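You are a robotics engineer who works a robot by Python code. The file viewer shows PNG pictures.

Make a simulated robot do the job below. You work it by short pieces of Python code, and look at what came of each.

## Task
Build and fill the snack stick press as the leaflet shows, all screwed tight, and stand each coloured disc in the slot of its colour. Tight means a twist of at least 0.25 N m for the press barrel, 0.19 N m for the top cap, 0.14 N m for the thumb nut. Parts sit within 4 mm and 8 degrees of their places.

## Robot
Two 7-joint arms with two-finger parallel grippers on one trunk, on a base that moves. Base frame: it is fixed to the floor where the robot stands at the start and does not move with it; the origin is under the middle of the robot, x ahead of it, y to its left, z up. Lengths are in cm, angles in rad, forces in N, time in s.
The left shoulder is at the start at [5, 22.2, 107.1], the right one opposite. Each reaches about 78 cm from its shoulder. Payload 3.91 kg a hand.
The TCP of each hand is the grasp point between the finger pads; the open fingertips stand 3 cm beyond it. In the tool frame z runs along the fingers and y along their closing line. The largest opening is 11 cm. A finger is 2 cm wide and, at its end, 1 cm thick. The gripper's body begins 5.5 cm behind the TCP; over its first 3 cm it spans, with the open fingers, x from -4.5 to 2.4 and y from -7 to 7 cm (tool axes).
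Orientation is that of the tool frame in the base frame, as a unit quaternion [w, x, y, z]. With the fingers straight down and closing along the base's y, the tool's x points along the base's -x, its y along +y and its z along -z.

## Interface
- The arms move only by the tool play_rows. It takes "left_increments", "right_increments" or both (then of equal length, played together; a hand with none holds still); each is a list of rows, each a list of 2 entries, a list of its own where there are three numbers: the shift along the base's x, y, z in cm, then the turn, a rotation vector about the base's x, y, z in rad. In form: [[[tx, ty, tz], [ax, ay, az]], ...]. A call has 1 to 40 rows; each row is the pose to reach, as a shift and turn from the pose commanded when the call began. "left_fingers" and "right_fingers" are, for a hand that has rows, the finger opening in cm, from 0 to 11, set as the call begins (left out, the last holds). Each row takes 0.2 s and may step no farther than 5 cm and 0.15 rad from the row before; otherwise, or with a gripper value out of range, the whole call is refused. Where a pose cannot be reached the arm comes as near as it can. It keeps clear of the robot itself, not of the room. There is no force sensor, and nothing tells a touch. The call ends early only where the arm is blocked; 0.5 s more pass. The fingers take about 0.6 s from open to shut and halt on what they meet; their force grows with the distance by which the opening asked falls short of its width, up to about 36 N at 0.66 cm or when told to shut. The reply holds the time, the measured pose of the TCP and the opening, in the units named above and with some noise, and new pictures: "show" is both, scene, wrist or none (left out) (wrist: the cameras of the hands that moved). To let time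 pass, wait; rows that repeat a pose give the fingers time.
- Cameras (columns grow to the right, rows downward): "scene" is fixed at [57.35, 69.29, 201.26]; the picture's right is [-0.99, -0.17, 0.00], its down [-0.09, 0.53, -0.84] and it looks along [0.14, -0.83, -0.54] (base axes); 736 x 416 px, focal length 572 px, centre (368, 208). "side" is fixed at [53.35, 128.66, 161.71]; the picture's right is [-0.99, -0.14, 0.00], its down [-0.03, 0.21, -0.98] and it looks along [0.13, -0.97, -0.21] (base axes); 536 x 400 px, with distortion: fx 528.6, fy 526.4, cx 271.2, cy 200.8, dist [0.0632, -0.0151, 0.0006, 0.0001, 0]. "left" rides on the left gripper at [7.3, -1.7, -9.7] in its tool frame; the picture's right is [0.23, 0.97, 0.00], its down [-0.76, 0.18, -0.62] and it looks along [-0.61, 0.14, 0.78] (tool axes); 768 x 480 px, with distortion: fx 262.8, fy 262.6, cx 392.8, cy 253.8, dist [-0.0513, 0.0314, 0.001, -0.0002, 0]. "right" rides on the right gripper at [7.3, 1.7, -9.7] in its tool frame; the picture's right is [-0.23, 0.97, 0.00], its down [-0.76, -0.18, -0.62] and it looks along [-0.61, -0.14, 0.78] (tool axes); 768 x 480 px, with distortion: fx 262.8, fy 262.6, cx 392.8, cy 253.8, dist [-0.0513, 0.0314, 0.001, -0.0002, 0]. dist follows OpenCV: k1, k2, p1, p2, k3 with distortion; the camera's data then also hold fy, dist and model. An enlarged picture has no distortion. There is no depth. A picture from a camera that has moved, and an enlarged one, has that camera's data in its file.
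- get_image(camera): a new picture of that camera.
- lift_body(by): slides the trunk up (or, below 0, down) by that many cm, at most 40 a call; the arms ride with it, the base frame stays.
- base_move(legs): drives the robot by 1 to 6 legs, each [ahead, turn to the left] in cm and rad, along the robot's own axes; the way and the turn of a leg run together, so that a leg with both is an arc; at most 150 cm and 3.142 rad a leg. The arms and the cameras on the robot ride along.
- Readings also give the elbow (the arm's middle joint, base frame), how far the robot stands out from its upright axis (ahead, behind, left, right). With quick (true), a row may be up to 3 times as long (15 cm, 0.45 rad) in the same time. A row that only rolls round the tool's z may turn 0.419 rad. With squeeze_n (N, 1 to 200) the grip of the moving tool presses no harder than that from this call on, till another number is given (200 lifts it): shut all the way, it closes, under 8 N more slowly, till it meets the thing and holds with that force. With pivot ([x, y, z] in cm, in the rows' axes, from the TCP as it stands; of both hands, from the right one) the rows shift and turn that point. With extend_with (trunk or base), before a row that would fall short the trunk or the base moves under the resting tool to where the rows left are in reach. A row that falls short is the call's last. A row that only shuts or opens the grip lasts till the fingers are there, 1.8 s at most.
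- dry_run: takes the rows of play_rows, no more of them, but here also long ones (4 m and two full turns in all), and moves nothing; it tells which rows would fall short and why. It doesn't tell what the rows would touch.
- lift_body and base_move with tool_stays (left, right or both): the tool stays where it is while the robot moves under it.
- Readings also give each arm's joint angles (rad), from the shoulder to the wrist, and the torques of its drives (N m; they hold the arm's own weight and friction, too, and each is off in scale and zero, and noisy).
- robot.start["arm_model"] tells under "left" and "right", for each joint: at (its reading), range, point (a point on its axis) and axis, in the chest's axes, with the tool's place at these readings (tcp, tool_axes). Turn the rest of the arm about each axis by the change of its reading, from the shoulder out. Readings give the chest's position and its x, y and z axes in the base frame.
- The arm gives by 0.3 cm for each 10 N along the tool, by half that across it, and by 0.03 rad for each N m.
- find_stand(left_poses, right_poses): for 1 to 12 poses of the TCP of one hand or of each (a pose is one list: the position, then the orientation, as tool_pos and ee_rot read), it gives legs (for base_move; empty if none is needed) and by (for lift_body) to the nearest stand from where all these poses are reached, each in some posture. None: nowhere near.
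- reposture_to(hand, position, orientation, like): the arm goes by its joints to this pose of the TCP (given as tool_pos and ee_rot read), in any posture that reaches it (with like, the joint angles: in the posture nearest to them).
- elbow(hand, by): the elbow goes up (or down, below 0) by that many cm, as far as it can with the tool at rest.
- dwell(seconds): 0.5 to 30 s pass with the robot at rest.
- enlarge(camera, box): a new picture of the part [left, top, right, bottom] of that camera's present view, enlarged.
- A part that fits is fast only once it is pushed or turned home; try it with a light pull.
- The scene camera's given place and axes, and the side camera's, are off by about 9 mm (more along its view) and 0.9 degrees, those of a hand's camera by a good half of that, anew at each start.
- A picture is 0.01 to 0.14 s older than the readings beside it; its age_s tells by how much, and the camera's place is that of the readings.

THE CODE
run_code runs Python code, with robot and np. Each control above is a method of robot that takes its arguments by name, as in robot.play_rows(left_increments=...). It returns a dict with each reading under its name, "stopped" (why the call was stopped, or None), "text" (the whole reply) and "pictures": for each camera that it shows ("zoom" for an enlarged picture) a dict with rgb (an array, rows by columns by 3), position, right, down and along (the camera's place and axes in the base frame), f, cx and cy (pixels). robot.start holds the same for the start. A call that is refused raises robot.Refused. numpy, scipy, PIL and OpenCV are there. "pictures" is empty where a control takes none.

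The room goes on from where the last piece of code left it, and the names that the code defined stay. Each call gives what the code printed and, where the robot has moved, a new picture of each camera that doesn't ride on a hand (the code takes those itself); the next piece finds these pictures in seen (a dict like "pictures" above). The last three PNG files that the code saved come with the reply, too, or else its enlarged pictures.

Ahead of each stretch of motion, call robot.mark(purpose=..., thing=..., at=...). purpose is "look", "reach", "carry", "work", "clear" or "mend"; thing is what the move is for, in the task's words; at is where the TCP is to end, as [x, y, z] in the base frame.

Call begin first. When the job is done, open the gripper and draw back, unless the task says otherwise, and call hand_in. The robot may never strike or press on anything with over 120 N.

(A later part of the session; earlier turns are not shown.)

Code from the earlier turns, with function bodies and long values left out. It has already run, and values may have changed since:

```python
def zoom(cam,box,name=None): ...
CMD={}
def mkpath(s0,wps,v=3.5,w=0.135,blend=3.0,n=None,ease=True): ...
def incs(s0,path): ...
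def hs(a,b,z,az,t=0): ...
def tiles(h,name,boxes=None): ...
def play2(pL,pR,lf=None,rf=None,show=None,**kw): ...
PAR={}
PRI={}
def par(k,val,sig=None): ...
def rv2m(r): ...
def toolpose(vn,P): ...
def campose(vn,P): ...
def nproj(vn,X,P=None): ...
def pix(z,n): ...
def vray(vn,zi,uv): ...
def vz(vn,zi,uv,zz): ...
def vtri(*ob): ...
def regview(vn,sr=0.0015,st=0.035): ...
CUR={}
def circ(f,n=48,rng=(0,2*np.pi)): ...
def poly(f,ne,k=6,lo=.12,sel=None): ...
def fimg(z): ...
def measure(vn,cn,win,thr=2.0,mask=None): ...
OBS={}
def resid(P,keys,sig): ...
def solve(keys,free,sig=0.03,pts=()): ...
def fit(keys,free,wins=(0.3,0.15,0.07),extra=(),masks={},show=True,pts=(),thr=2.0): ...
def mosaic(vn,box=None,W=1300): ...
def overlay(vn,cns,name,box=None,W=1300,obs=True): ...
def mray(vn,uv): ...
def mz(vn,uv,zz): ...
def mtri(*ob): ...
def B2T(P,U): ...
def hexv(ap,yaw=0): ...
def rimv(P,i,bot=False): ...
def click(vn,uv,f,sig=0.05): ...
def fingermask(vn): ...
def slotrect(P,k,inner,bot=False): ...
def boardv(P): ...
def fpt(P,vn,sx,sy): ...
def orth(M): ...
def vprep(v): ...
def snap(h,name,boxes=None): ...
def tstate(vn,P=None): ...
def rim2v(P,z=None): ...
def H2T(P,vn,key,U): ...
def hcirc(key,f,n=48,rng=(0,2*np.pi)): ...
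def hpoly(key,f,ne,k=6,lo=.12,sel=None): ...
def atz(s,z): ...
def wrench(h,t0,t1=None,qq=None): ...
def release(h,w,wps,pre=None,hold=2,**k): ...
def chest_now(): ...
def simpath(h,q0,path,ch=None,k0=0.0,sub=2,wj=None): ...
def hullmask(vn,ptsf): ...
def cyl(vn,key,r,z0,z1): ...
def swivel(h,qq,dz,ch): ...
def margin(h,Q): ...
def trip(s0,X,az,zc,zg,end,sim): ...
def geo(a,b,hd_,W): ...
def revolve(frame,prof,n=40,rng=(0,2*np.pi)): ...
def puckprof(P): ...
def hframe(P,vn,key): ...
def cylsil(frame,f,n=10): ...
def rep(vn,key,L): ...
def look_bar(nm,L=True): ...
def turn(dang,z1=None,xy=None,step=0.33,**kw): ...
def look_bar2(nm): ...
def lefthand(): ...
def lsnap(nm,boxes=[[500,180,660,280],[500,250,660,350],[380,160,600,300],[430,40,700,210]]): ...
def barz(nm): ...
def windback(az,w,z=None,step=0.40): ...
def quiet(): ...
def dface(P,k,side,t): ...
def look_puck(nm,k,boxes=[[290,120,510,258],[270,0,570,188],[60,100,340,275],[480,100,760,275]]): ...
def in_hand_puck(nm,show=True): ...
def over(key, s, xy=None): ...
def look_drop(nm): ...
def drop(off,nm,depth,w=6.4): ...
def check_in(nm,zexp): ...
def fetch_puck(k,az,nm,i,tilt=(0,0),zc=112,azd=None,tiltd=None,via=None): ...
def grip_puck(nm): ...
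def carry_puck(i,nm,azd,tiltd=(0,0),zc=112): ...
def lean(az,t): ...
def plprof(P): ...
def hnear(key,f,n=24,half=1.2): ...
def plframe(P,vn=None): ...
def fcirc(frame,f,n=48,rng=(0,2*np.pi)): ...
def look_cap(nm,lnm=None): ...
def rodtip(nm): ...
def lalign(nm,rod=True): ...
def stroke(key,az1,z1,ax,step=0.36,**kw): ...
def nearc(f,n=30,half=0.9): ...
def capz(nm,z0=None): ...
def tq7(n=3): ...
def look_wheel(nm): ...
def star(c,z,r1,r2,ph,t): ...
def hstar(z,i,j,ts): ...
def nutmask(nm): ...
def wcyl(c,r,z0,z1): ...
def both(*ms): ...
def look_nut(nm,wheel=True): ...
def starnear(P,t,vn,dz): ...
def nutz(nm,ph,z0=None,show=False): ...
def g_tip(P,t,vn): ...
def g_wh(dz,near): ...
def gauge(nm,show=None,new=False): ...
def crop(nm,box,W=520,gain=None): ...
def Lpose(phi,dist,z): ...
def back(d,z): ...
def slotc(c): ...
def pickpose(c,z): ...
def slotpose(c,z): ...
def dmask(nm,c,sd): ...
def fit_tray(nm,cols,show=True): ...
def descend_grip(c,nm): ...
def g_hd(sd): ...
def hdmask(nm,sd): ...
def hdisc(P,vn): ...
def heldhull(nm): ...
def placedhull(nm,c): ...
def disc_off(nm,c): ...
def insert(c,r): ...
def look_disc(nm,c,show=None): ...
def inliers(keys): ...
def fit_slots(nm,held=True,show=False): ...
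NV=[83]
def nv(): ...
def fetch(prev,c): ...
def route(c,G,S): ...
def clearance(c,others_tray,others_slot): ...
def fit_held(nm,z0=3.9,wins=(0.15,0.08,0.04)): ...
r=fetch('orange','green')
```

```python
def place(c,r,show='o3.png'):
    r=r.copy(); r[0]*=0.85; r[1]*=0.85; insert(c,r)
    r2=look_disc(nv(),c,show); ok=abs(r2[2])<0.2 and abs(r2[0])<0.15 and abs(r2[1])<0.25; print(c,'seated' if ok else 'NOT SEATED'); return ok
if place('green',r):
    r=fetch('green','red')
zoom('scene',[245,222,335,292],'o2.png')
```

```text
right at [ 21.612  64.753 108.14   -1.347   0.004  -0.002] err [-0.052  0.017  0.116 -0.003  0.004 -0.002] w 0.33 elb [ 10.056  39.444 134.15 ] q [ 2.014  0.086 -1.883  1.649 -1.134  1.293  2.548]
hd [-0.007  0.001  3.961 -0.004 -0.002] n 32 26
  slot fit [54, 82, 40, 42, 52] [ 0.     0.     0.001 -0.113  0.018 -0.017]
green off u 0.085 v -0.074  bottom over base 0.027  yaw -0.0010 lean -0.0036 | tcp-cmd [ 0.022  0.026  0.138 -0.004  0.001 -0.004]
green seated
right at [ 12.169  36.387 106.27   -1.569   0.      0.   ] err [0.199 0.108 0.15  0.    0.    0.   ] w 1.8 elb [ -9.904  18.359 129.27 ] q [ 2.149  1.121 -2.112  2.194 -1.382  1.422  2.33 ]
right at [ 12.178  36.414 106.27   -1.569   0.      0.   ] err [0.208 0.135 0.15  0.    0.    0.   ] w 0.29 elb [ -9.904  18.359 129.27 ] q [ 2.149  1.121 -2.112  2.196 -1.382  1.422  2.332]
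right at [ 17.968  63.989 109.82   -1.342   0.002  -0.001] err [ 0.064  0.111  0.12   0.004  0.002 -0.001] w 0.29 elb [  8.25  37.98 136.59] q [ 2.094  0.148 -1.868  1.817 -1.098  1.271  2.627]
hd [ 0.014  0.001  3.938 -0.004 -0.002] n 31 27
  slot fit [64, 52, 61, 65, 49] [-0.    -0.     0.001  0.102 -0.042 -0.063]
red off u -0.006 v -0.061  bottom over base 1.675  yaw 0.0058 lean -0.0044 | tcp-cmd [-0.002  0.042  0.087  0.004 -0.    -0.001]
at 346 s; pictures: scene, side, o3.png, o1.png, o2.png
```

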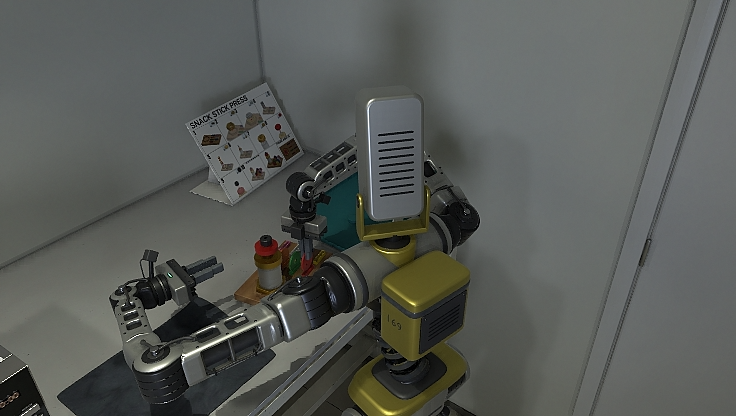

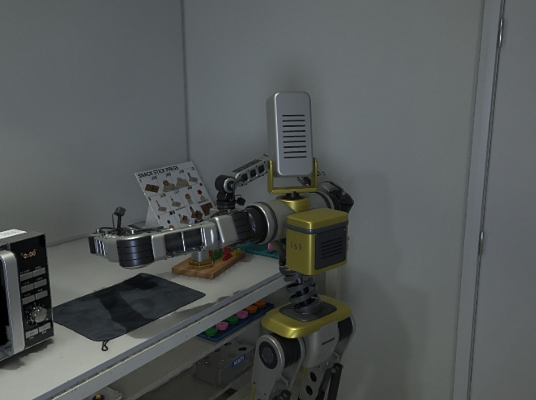

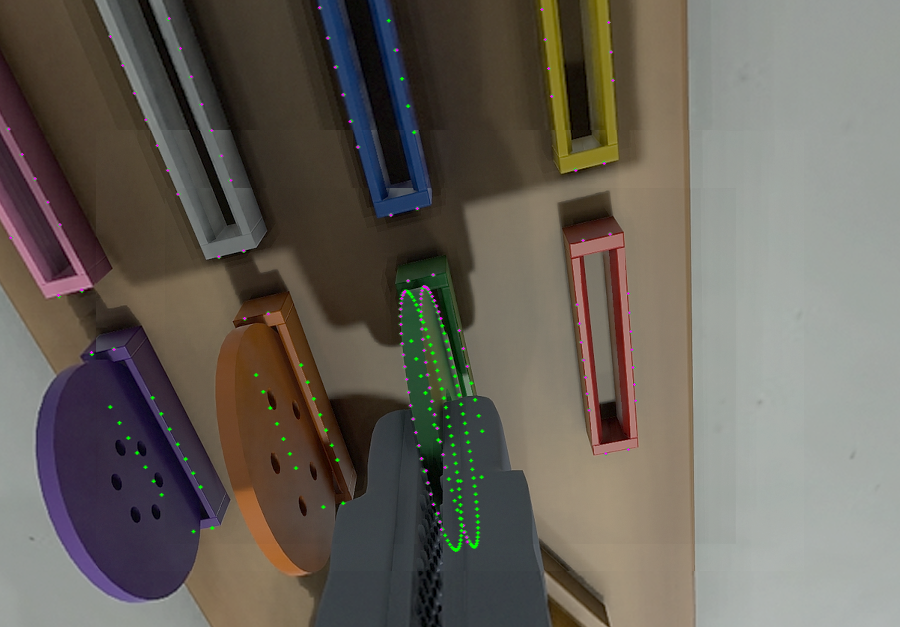

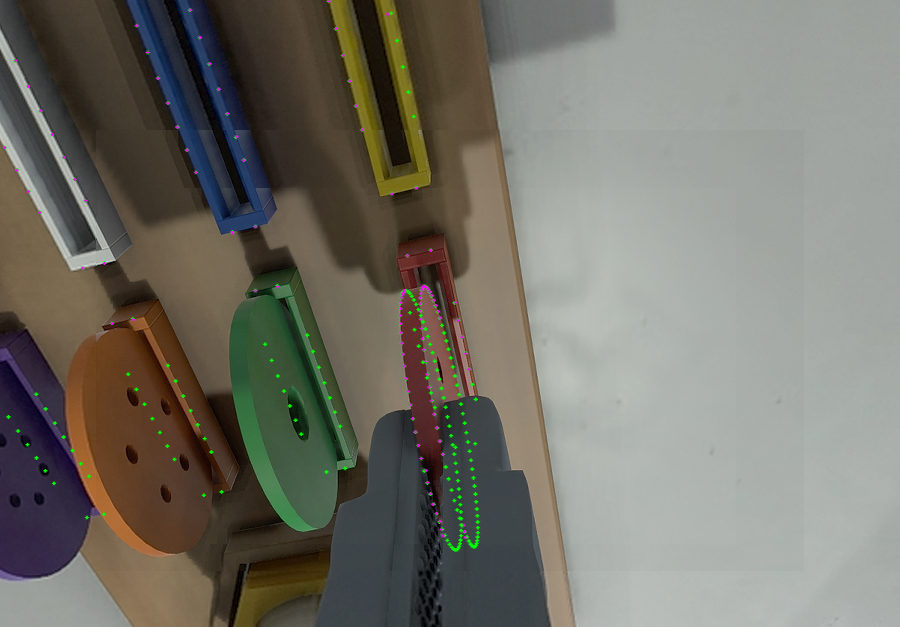

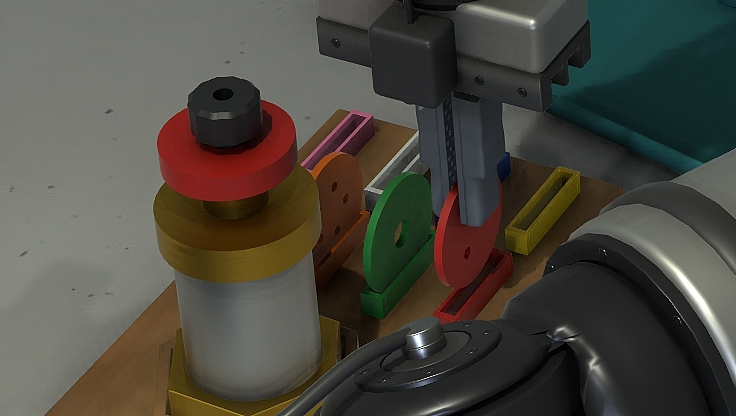

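```python
OFFP=np.array([-0.10,-0.08,-0.03,0,0,0])
if place('red',r):
    r=fetch('red','pink')
zoom('scene',[245,222,335,292],'o2.png')
```

```text
right at [ 18.129  64.003 108.14   -1.35    0.      0.   ] err [0.232 0.073 0.195 0.002 0.    0.   ] w 0.29 elb [  8.948  37.815 135.93 ] q [ 2.07   0.136 -1.895  1.824 -1.127  1.237  2.649]
hd [ 0.013  0.     3.937 -0.004 -0.002] n 31 26
  slot fit [49, 37, 36, 63, 50] [-0.    -0.     0.     0.005 -0.109 -0.014]
red off u 0.079 v 0.027  bottom over base 0.038  yaw -0.0035 lean -0.0047 | tcp-cmd [ 0.069  0.098  0.204  0.    -0.    -0.002]
red seated
right at [ 12.011  43.824 106.19   -1.563   0.002  -0.001] err [ 0.186  0.092  0.12   0.003  0.002 -0.001] w 1.8 elb [ -4.463  21.185 132.51 ] q [ 2.162  0.873 -2.115  2.264 -1.326  1.29   2.587]
right at [ 12.015  43.837 106.21   -1.563   0.003  -0.002] err [ 0.19   0.105  0.14   0.003  0.003 -0.002] w 0.31 elb [ -4.463  21.185 132.51 ] q [ 2.162  0.873 -2.114  2.264 -1.326  1.29   2.587]
right at [ 30.587  59.966 109.78   -1.349   0.004  -0.002] err [ 0.081  0.17   0.08  -0.003  0.004 -0.002] w 0.3 elb [ 10.57   39.713 132.51 ] q [ 1.953  0.08  -1.913  1.283 -1.114  1.405  2.213]
hd [ 0.026  0.     3.917 -0.004 -0.002] n 32 27
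  slot fit [62, 50, 42, 62, 57] [ 0.    -0.     0.001 -0.006 -0.017 -0.014]
pink off u 0.060 v -0.024  bottom over base 1.670  yaw -0.0006 lean -0.0038 | tcp-cmd [ 0.047  0.106  0.061 -0.003  0.001 -0.002]
at 354 s; pictures: scene, side, o3.png, o1.png, o2.png
```

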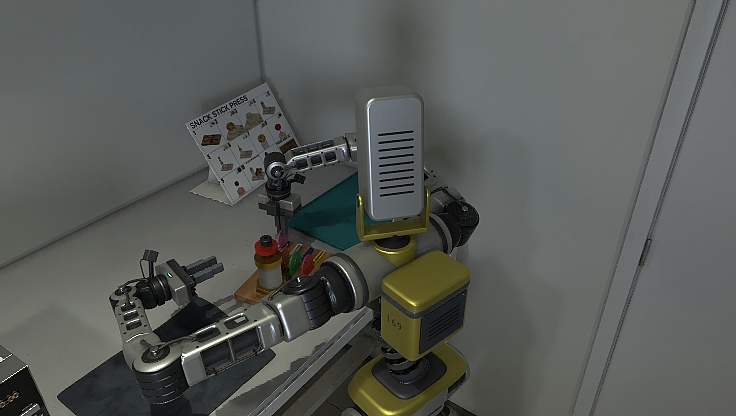

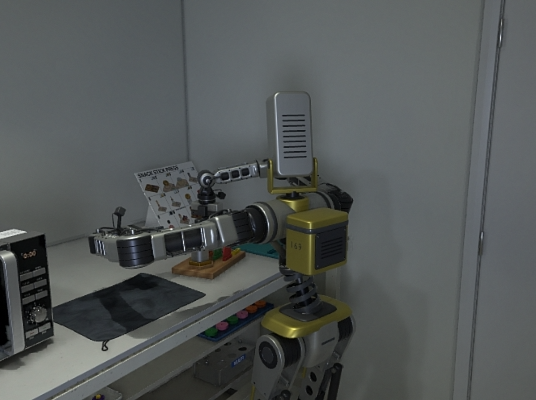

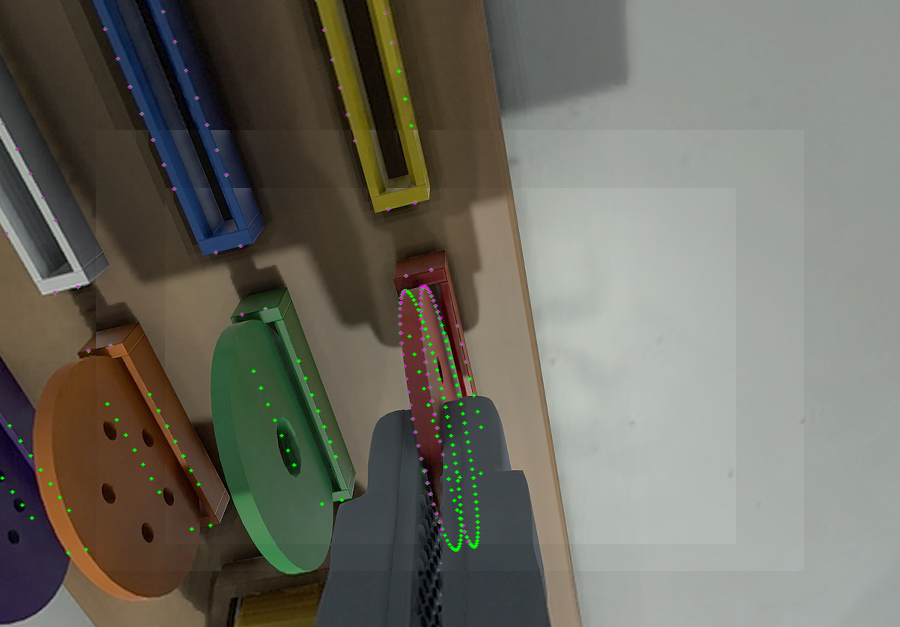

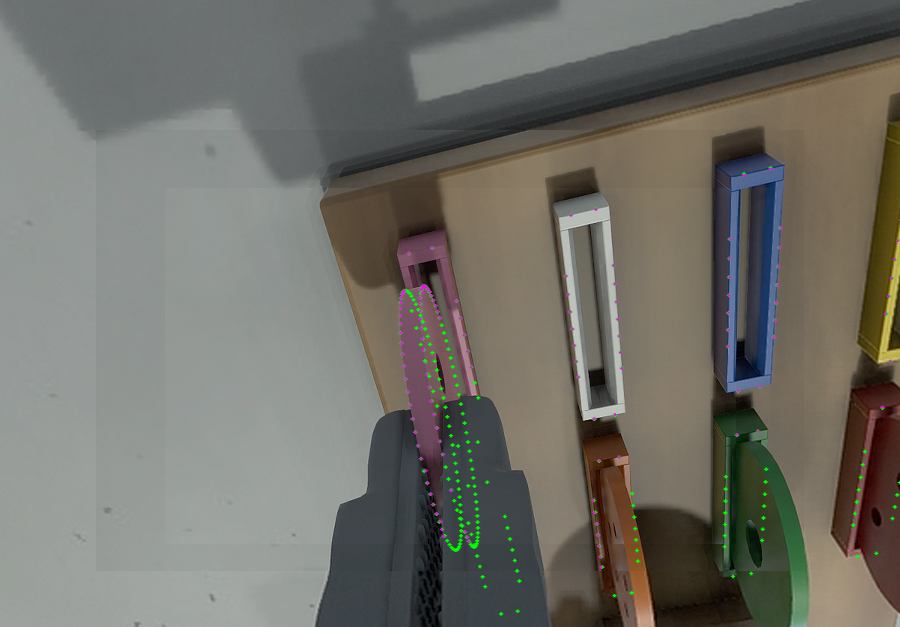

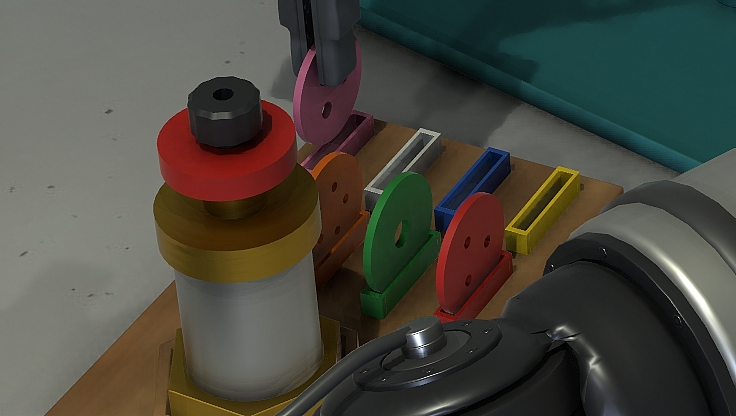

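```python
r[0]+=0.06
if place('pink',r):
    r=fetch('pink','white')
zoom('scene',[245,222,335,292],'o2.png')
```

```text
right at [ 30.596  59.926 108.09   -1.349   0.004  -0.002] err [ 0.195  0.134  0.14  -0.004  0.004 -0.002] w 0.3 elb [ 11.04   39.176 131.81 ] q [ 1.929  0.084 -1.929  1.3   -1.134  1.374  2.225]
hd [ 0.028 -0.001  3.9   -0.004 -0.002] n 31 26
  slot fit [58, 43, 34, 45, 59] [ 0.     0.     0.001 -0.033 -0.006  0.107]
pink off u -0.036 v -0.033  bottom over base 0.018  yaw -0.0004 lean -0.0028 | tcp-cmd [ 0.052  0.08   0.142 -0.003  0.001 -0.002]
pink seated
right at [ 11.858  28.636 106.18   -1.57    0.001  -0.003] err [ 0.007 -0.082  0.11  -0.     0.001 -0.003] w 1.78 elb [-14.187  16.951 127.07 ] q [ 2.175  1.293 -2.152  2.068 -1.433  1.501  2.063]
right at [ 11.894  28.878 106.18   -1.57    0.001  -0.003] err [ 0.043  0.16   0.11  -0.     0.001 -0.003] w 0.28 elb [-14.187  16.951 127.07 ] q [ 2.173  1.292 -2.152  2.068 -1.433  1.499  2.065]
right at [ 26.863  59.006 109.65   -1.343   0.003   0.001] err [ 0.053  0.055 -0.05   0.003  0.003  0.001] w 0.29 elb [  9.311  36.599 133.44 ] q [ 1.984  0.185 -1.89   1.499 -1.141  1.381  2.321]
hd [-0.043 -0.002  3.952 -0.001 -0.003] n 32 26
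  slot fit [43, 41, 19, 49, 41] [-0.001  0.     0.001 -0.048 -0.168 -0.051]
white off u 0.083 v 0.061  bottom over base 1.635  yaw 0.0058 lean 0.0000 | tcp-cmd [ 0.049  0.117  0.06   0.003  0.001 -0.   ]
at 363 s; pictures: scene, side, o3.png, o1.png, o2.png
```

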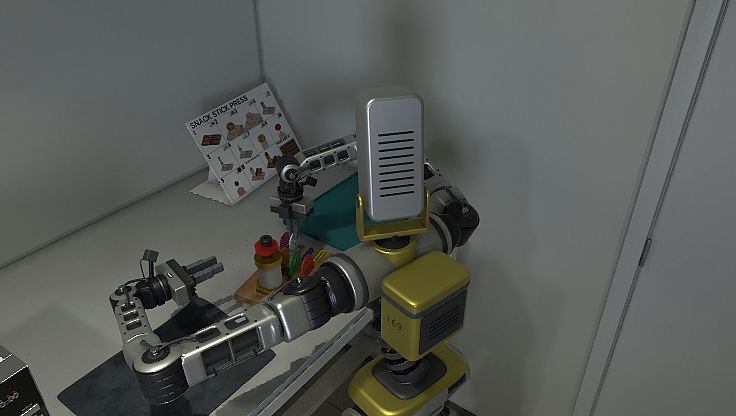

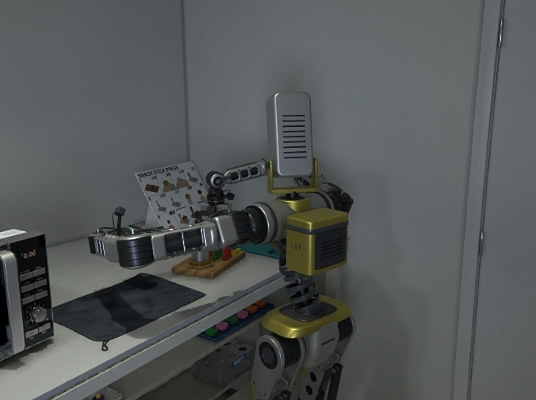

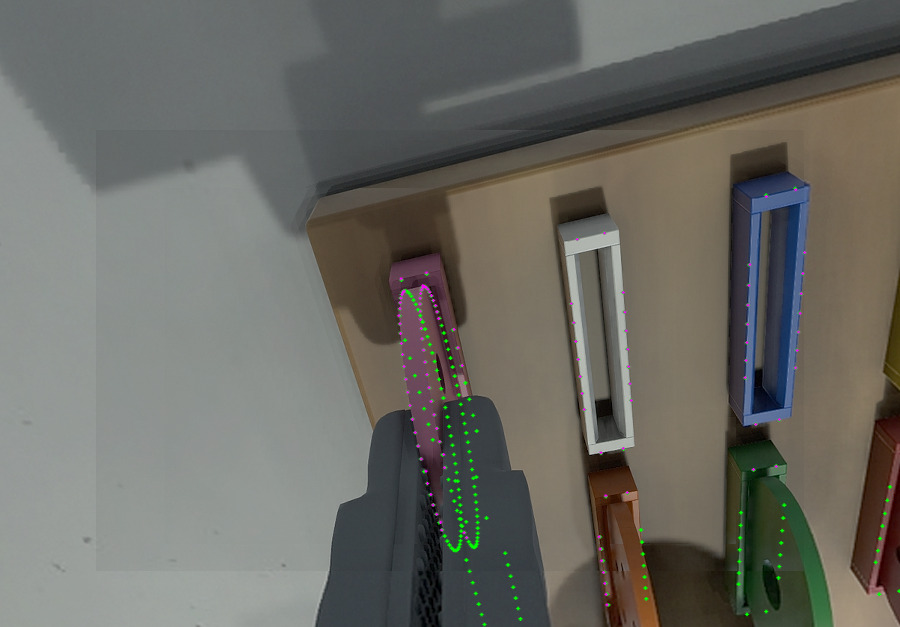

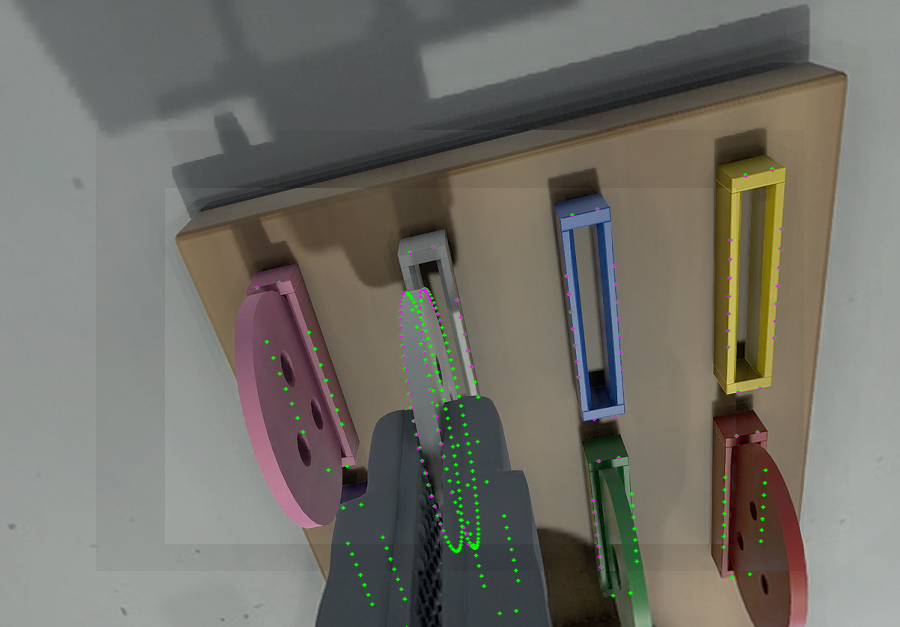

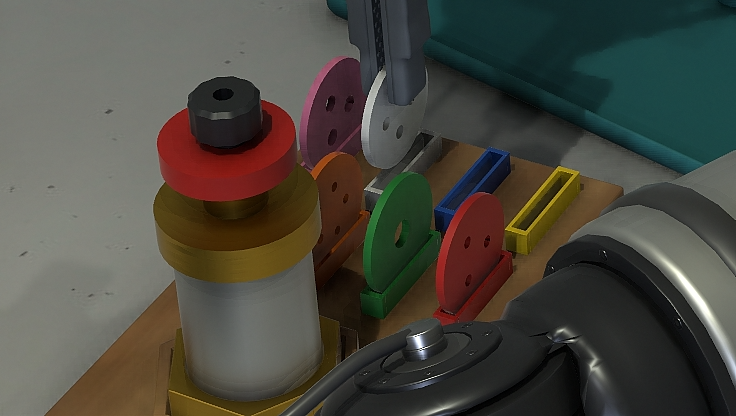

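```python
r[0]+=0.01; r[1]*=0.6
OFFP=np.array([0.0,-0.06,0.0,0,0,0])
if place('white',r):
    s=CMD['right'].copy(); G=pickpose('blue',106.1)+OFFP
    P=mkpath(s,[atz(s,112.4),atz(G,111.3),G],blend=2.0)
    d=robot.dry_run(right_increments=incs(s,P)); print(d['text'])
    if 'every row is in reach' in d['text']:
        r=fetch('white','blue')
zoom('scene',[245,222,335,292],'o2.png')
```

```text
right at [ 26.805  58.876 108.27   -1.353   0.003   0.001] err [ 0.065 -0.026  0.285 -0.001  0.003  0.001] w 0.29 elb [  9.763  36.009 132.56 ] q [ 1.963  0.187 -1.908  1.515 -1.164  1.351  2.339]
hd [-0.03  -0.001  3.983 -0.002 -0.002] n 33 26
  slot fit [45, 36, 28, 42, 44] [ 0.     0.     0.    -0.025 -0.013  0.043]
white off u -0.016 v -0.099  bottom over base 0.161  yaw -0.0040 lean 0.0017 | tcp-cmd [ 0.04   0.006  0.332 -0.001  0.004 -0.002]
white seated
every row is in reach
right at [  5.294  43.724 106.08   -1.567  -0.001  -0.006] err [ 0.336 -0.027 -0.02   0.003 -0.001 -0.006] w 1.78 elb [ -8.057  19.094 130.6  ] q [ 2.173  1.037 -2.063  2.51  -1.361  1.367  2.71 ]
right at [  5.132  43.912 106.11   -1.57   -0.001  -0.006] err [ 0.175  0.161  0.01   0.001 -0.001 -0.006] w 0.34 elb [ -8.307  18.946 130.92 ] q [ 2.199  1.03  -2.086  2.512 -1.353  1.356  2.712]
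right at [ 23.349  58.117 109.8    -1.347   0.      0.   ] err [ 0.235  0.012  0.1   -0.001  0.     0.   ] w 0.3 elb [  7.846  34.388 134.1  ] q [ 2.021  0.272 -1.887  1.689 -1.152  1.351  2.416]
hd [-0.002 -0.007  3.769 -0.002 -0.003] n 34 26
  slot fit [20, 33, 24, 18, 11] [-0.     0.     0.    -0.094 -0.035 -0.013]
blue off u 0.092 v -0.059  bottom over base 1.833  yaw 0.0022 lean -0.0013 | tcp-cmd [ 0.077  0.047  0.075 -0.001  0.001 -0.002]
at 371 s; pictures: scene, side, o3.png, o1.png, o2.png
```

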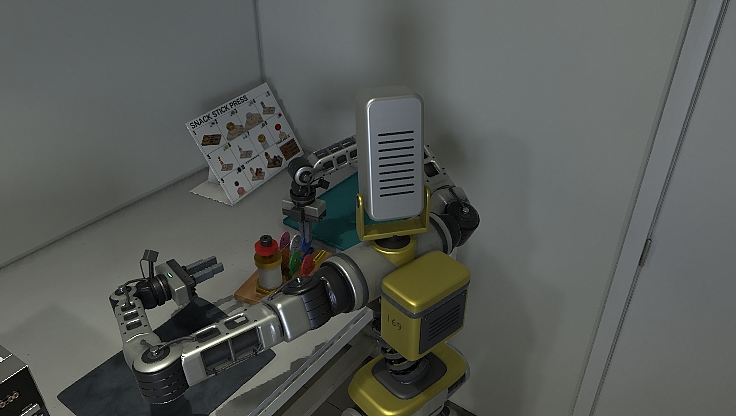

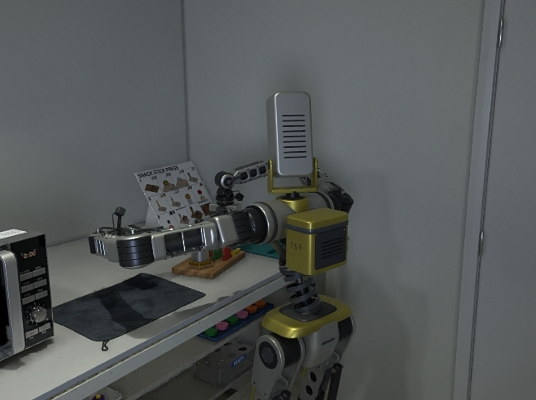

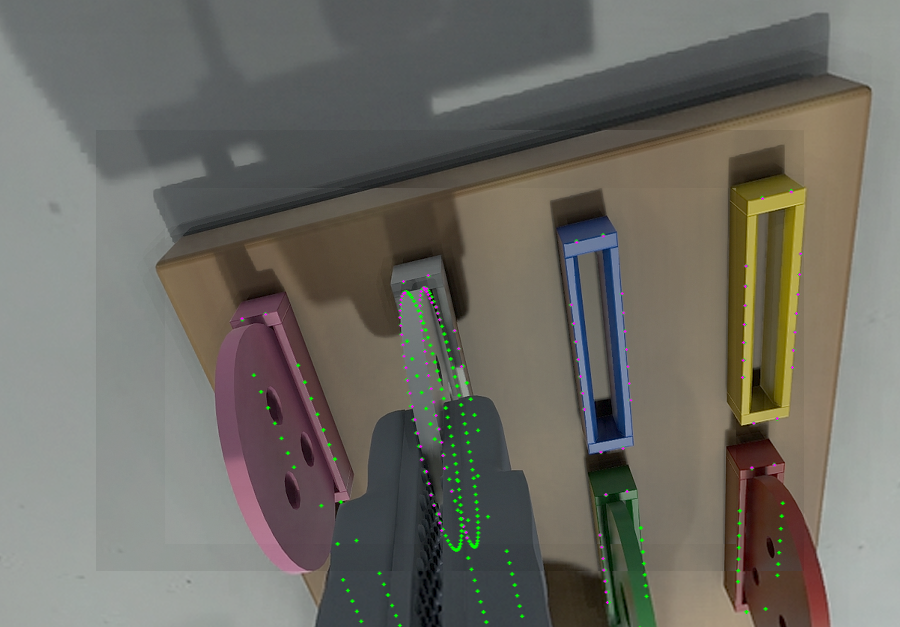

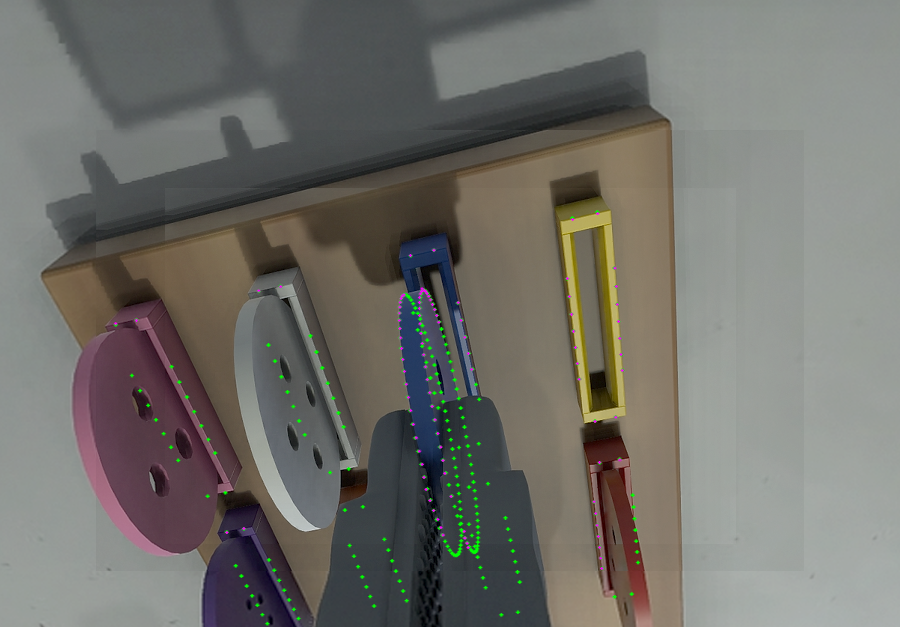

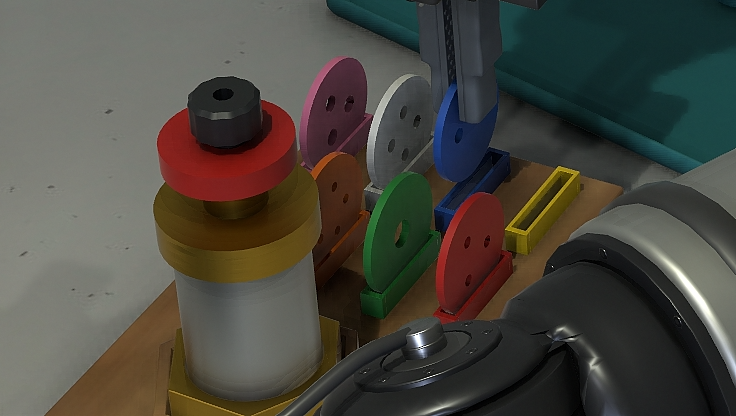

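```python
print([k for k in CUR if k.startswith('b') or k.startswith('so')])
r[0]+=0.02; r[1]-=0.04
OFFP=np.array([0.0,-0.06,0.0,0,0,0]); OFFS=np.array([-0.03,-0.06,-0.1,0,0,0])
if place('blue',r):
    r=fetch('blue','yellow')
zoom('scene',[245,222,335,292],'o2.png')
```

```text
['board', 'barrel', 'barin', 'barbot', 'boss', 'bossh', 'bossT']
right at [ 23.053  58.216 108.02   -1.347   0.002  -0.001] err [ 0.052  0.05   0.233  0.001  0.002 -0.001] w 0.3 elb [  8.468  34.51  133.78 ] q [ 2.007  0.264 -1.927  1.707 -1.171  1.302  2.426]
hd [ 0.008 -0.005  3.755 -0.002 -0.003] n 33 26
  slot fit [32, 24, 21, 25, 30] [ 0.     0.     0.    -0.046 -0.001  0.007]
blue off u 0.002 v -0.060  bottom over base 0.140  yaw 0.0030 lean -0.0011 | tcp-cmd [ 0.1   -0.028  0.282  0.002  0.001 -0.001]
blue seated
right at [  4.971  28.787 106.15   -1.569   0.001   0.002] err [-0.004  0.07   0.05   0.001  0.001  0.002] w 1.82 elb [-21.203  16.913 122.29 ] q [ 2.21   1.571 -2.086  2.292 -1.489  1.662  2.065]
right at [  4.962  28.782 106.18   -1.569   0.003   0.001] err [-0.013  0.066  0.08   0.001  0.003  0.001] w 0.29 elb [-21.203  16.913 122.29 ] q [ 2.21   1.571 -2.086  2.293 -1.489  1.662  2.065]
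right at [ 19.45   57.416 109.74   -1.347   0.003   0.001] err [ 0.082  0.136  0.04  -0.001  0.003  0.001] w 0.31 elb [  6.479  32.563 135.67 ] q [ 2.087  0.34  -1.915  1.866 -1.136  1.299  2.494]
hd [-0.142 -0.001  3.912 -0.003 -0.002] n 31 24
  slot fit [8, 9, 8, 11, 7] [-0.    -0.     0.     0.017 -0.062  0.001]
yellow off u 0.055 v 0.185  bottom over base 1.568  yaw 0.0019 lean -0.0013 | tcp-cmd [ 0.071  0.114 -0.046 -0.     0.002  0.   ]
at 380 s; pictures: scene, side, o3.png, o1.png, o2.png
```

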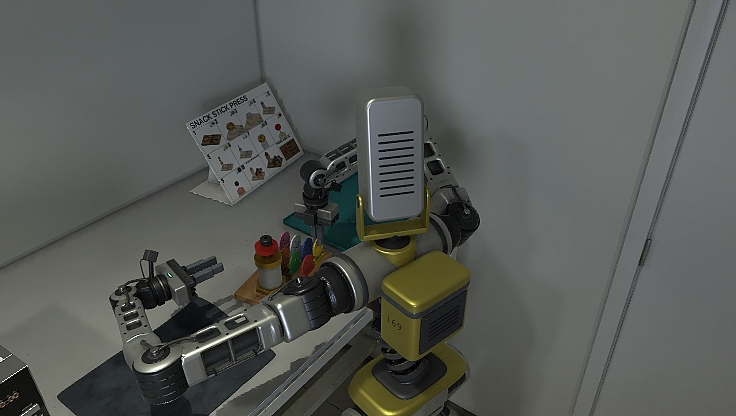

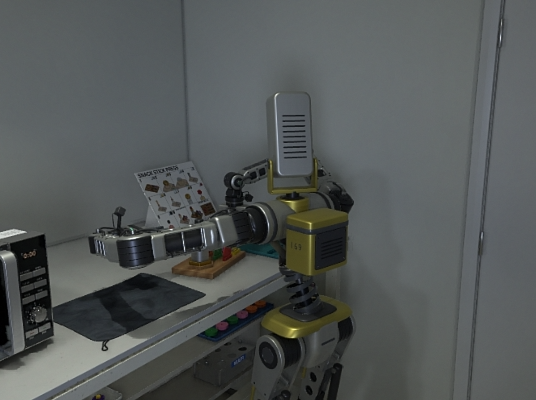

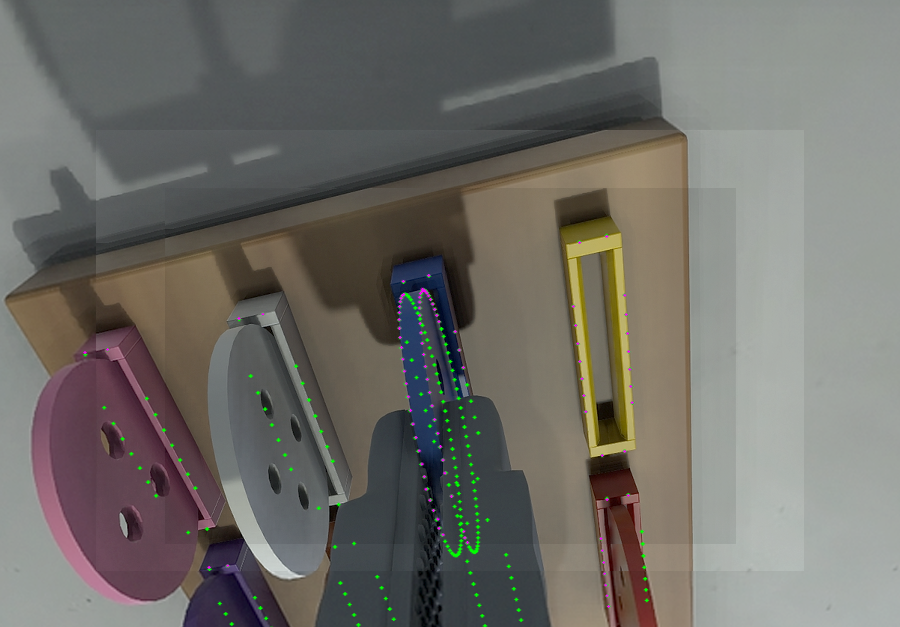

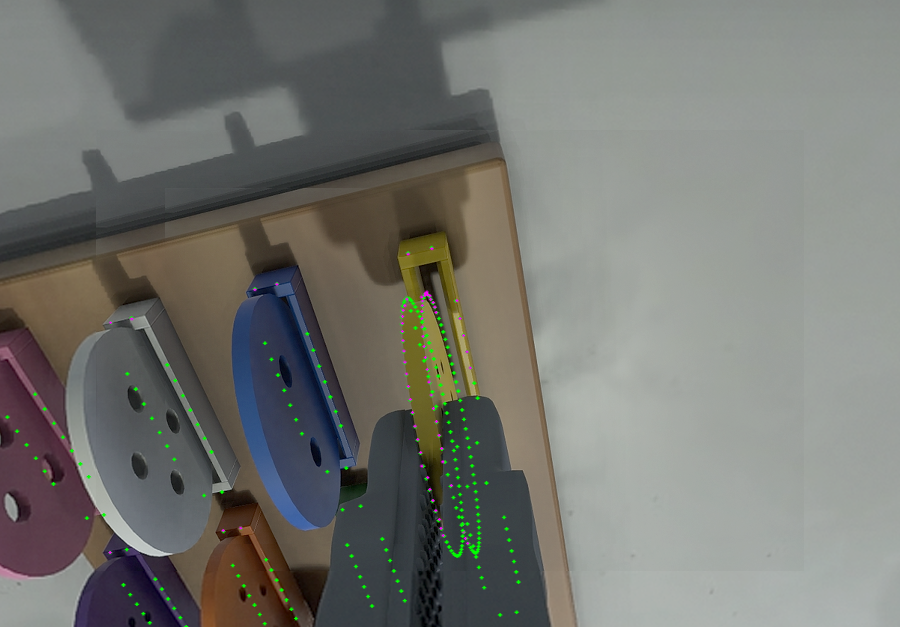

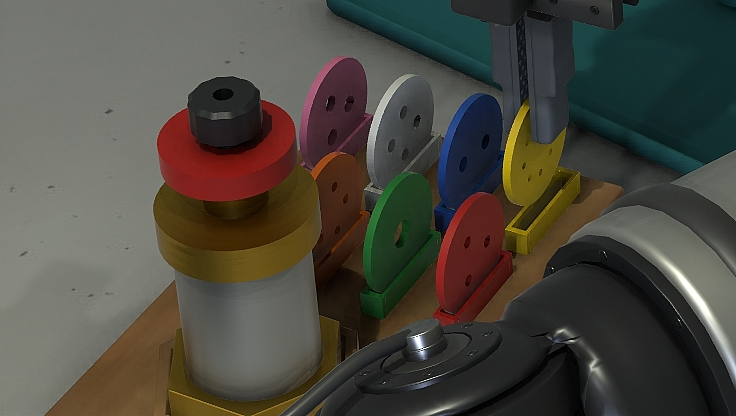

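```python
nm='r%d'%NV[0]; pm='r%d'%(NV[0]-2); print(nm,pm)
overlay(nm,['hd_p','hd_m','s0_yellow','s1_yellow','s0_blue','board'],'o1.png',box=[305,110,455,240],W=1200)
overlay(pm,['s0_yellow','s1_yellow','s0_blue','board'],'o2.png',box=[355,90,505,240],W=900)
```

```text
r96 r94
at 380 s; pictures: o1.png, o2.png
```

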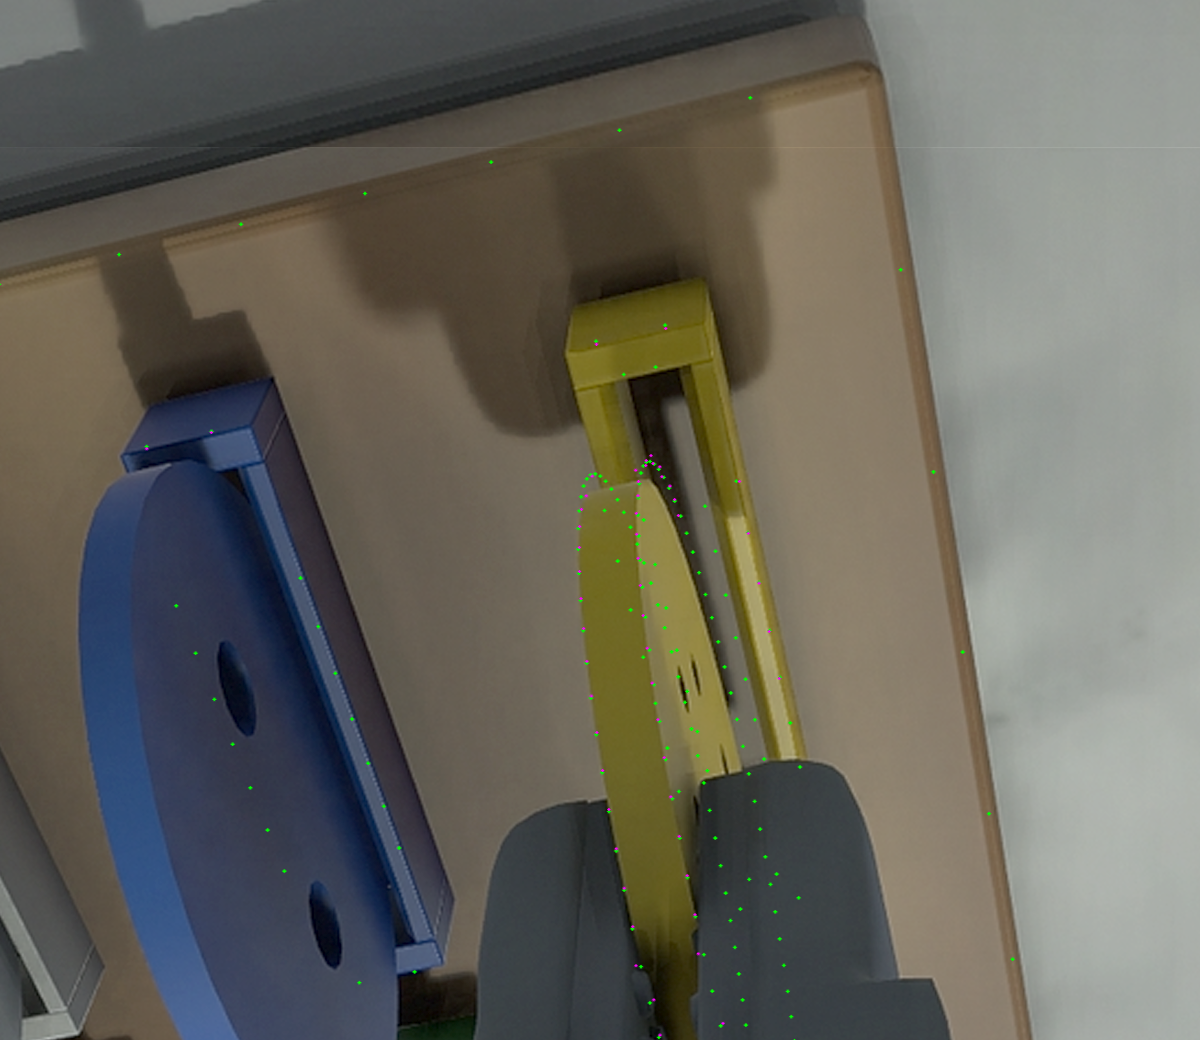

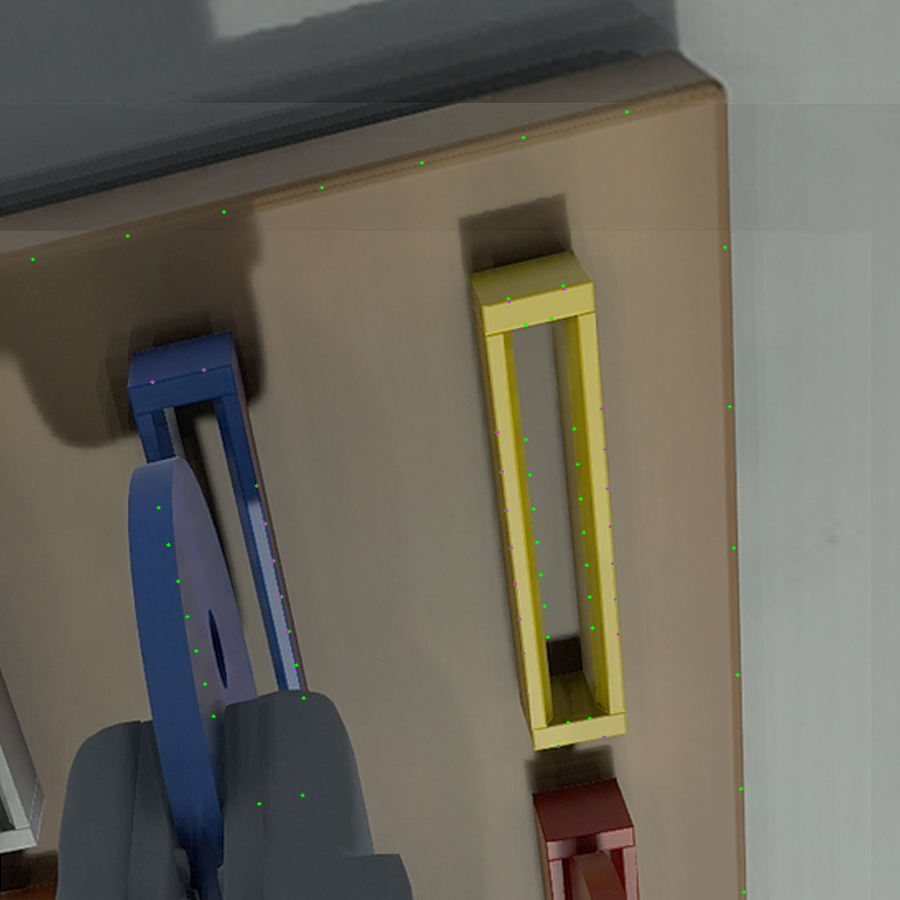

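```python
res=[]
for x0,z0 in ((0,3.9),(-0.15,3.7),(-0.3,3.9),(-0.3,3.7),(0,3.6),(-0.15,3.5),(-0.45,3.8)):
    par('hd',[0,0,3.85,-0.003,-0.002],[.4,.02,.4,.004,.004]); PAR['hd'][[0,2]]=x0,z0
    kk=[(nm,'hd_p'),(nm,'hd_m')]
    fit(kk,['hd'],wins=(0.08,0.06,0.03),masks={(nm,'hd_p'):hdmask(nm,1),(nm,'hd_m'):hdmask(nm,-1)},show=False)
    res.append((inliers(kk),PAR['hd'].copy())); print(round(res[-1][0],1),PAR['hd'])
PAR['hd']=max(res,key=lambda x:x[0])[1]
r=disc_off(nm,'yellow')
overlay(nm,['hd_p','hd_m'],'o1.png',box=[360,155,430,245],W=800)
zoom('scene',[300,228,335,262],'o2.png')
```

```text
43.0 [-0.135  0.     3.91  -0.003 -0.002]
40.5 [-0.208 -0.004  3.714 -0.001 -0.003]
40.8 [-0.206 -0.004  3.705 -0.001 -0.002]
40.4 [-0.208 -0.004  3.711 -0.001 -0.003]
40.3 [-0.208 -0.004  3.711 -0.001 -0.003]
40.6 [-0.207 -0.004  3.714 -0.001 -0.003]
34.9 [-0.233 -0.003  3.658 -0.002 -0.002]
yellow off u 0.054 v 0.179  bottom over base 1.570  yaw 0.0019 lean -0.0013 | tcp-cmd [ 0.071  0.114 -0.046 -0.     0.002  0.   ]
at 380 s; pictures: o1.png, o2.png
```

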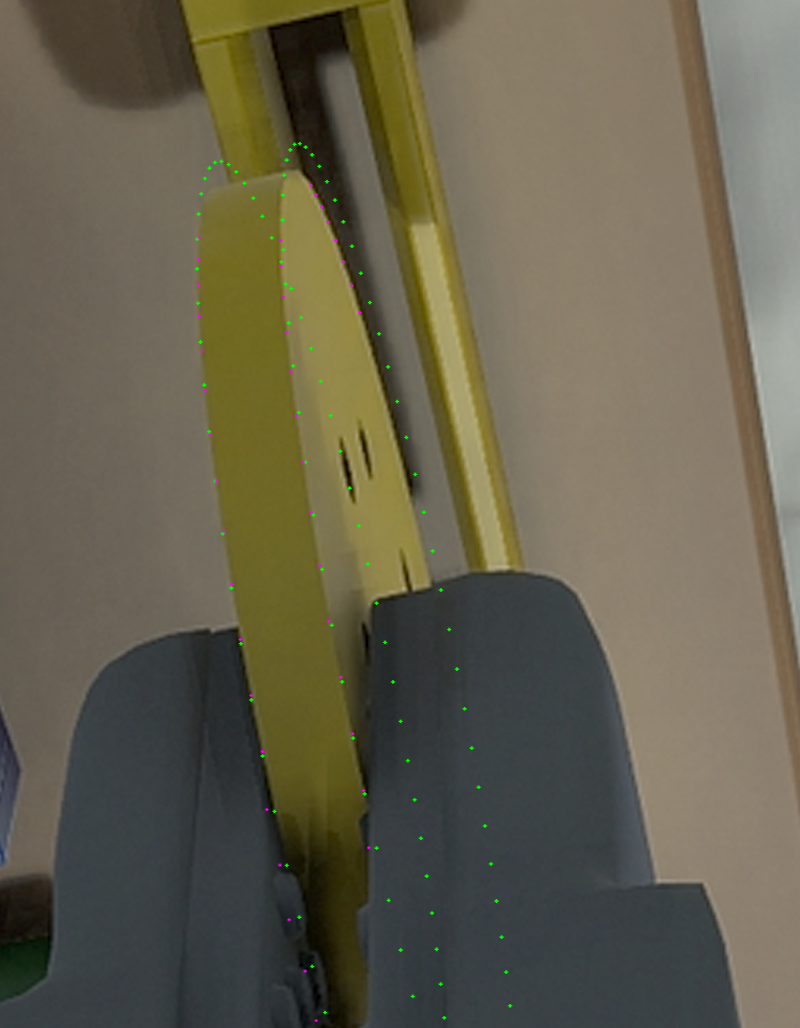

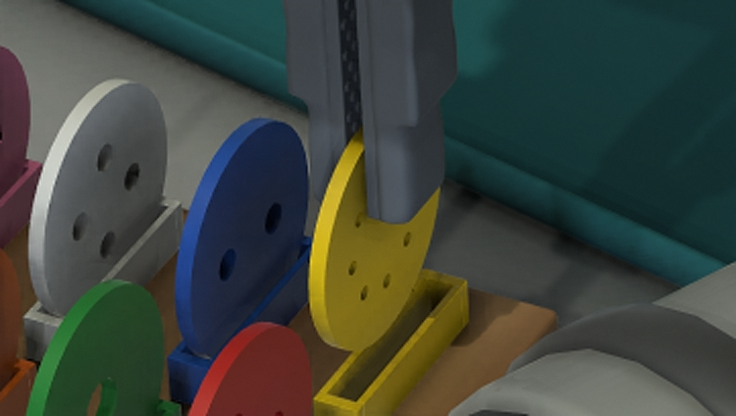

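```python
PAR['hd']=np.array([-0.24,-0.003,3.80,-0.002,-0.003])
r=disc_off(nm,'yellow'); overlay(nm,['hd_p','hd_m'],'o3.png',box=[360,155,430,245],W=600)
r[1]-=0.05; r[2]+=0.03
insert('yellow',r)
nm=nv()
snap('right',nm,[[280,110,510,270],[345,130,445,260],[160,20,630,270]]); PRI['v_'+nm]=(np.zeros(6),np.array([.002]*3+[.1]*3))
fit_slots(nm); r=disc_off(nm,'yellow')
overlay(nm,['hd_p','hd_m','s0_yellow','s0_blue','board'],'o1.png',box=[305,110,455,240],W=1000)
zoom('scene',[300,228,335,262],'o2.png')
```

```text
yellow off u 0.060 v 0.283  bottom over base 1.680  yaw 0.0028 lean -0.0003 | tcp-cmd [ 0.071  0.114 -0.046 -0.     0.002  0.   ]
right at [ 19.49   57.09  108.04   -1.347   0.003   0.001] err [0.129 0.051 0.13  0.002 0.003 0.001] w 0.31 elb [  6.971  32.228 135.02 ] q [ 2.061  0.342 -1.941  1.881 -1.173  1.267  2.505]
  slot fit [8, 9, 8, 3, 6] [ 0.    -0.     0.     0.009  0.003  0.019]
yellow off u 0.005 v -0.033  bottom over base 0.103  yaw 0.0037 lean -0.0015 | tcp-cmd [ 0.1    0.042  0.167  0.004  0.001 -0.002]
at 381 s; pictures: scene, side, o3.png, o1.png, o2.png
```

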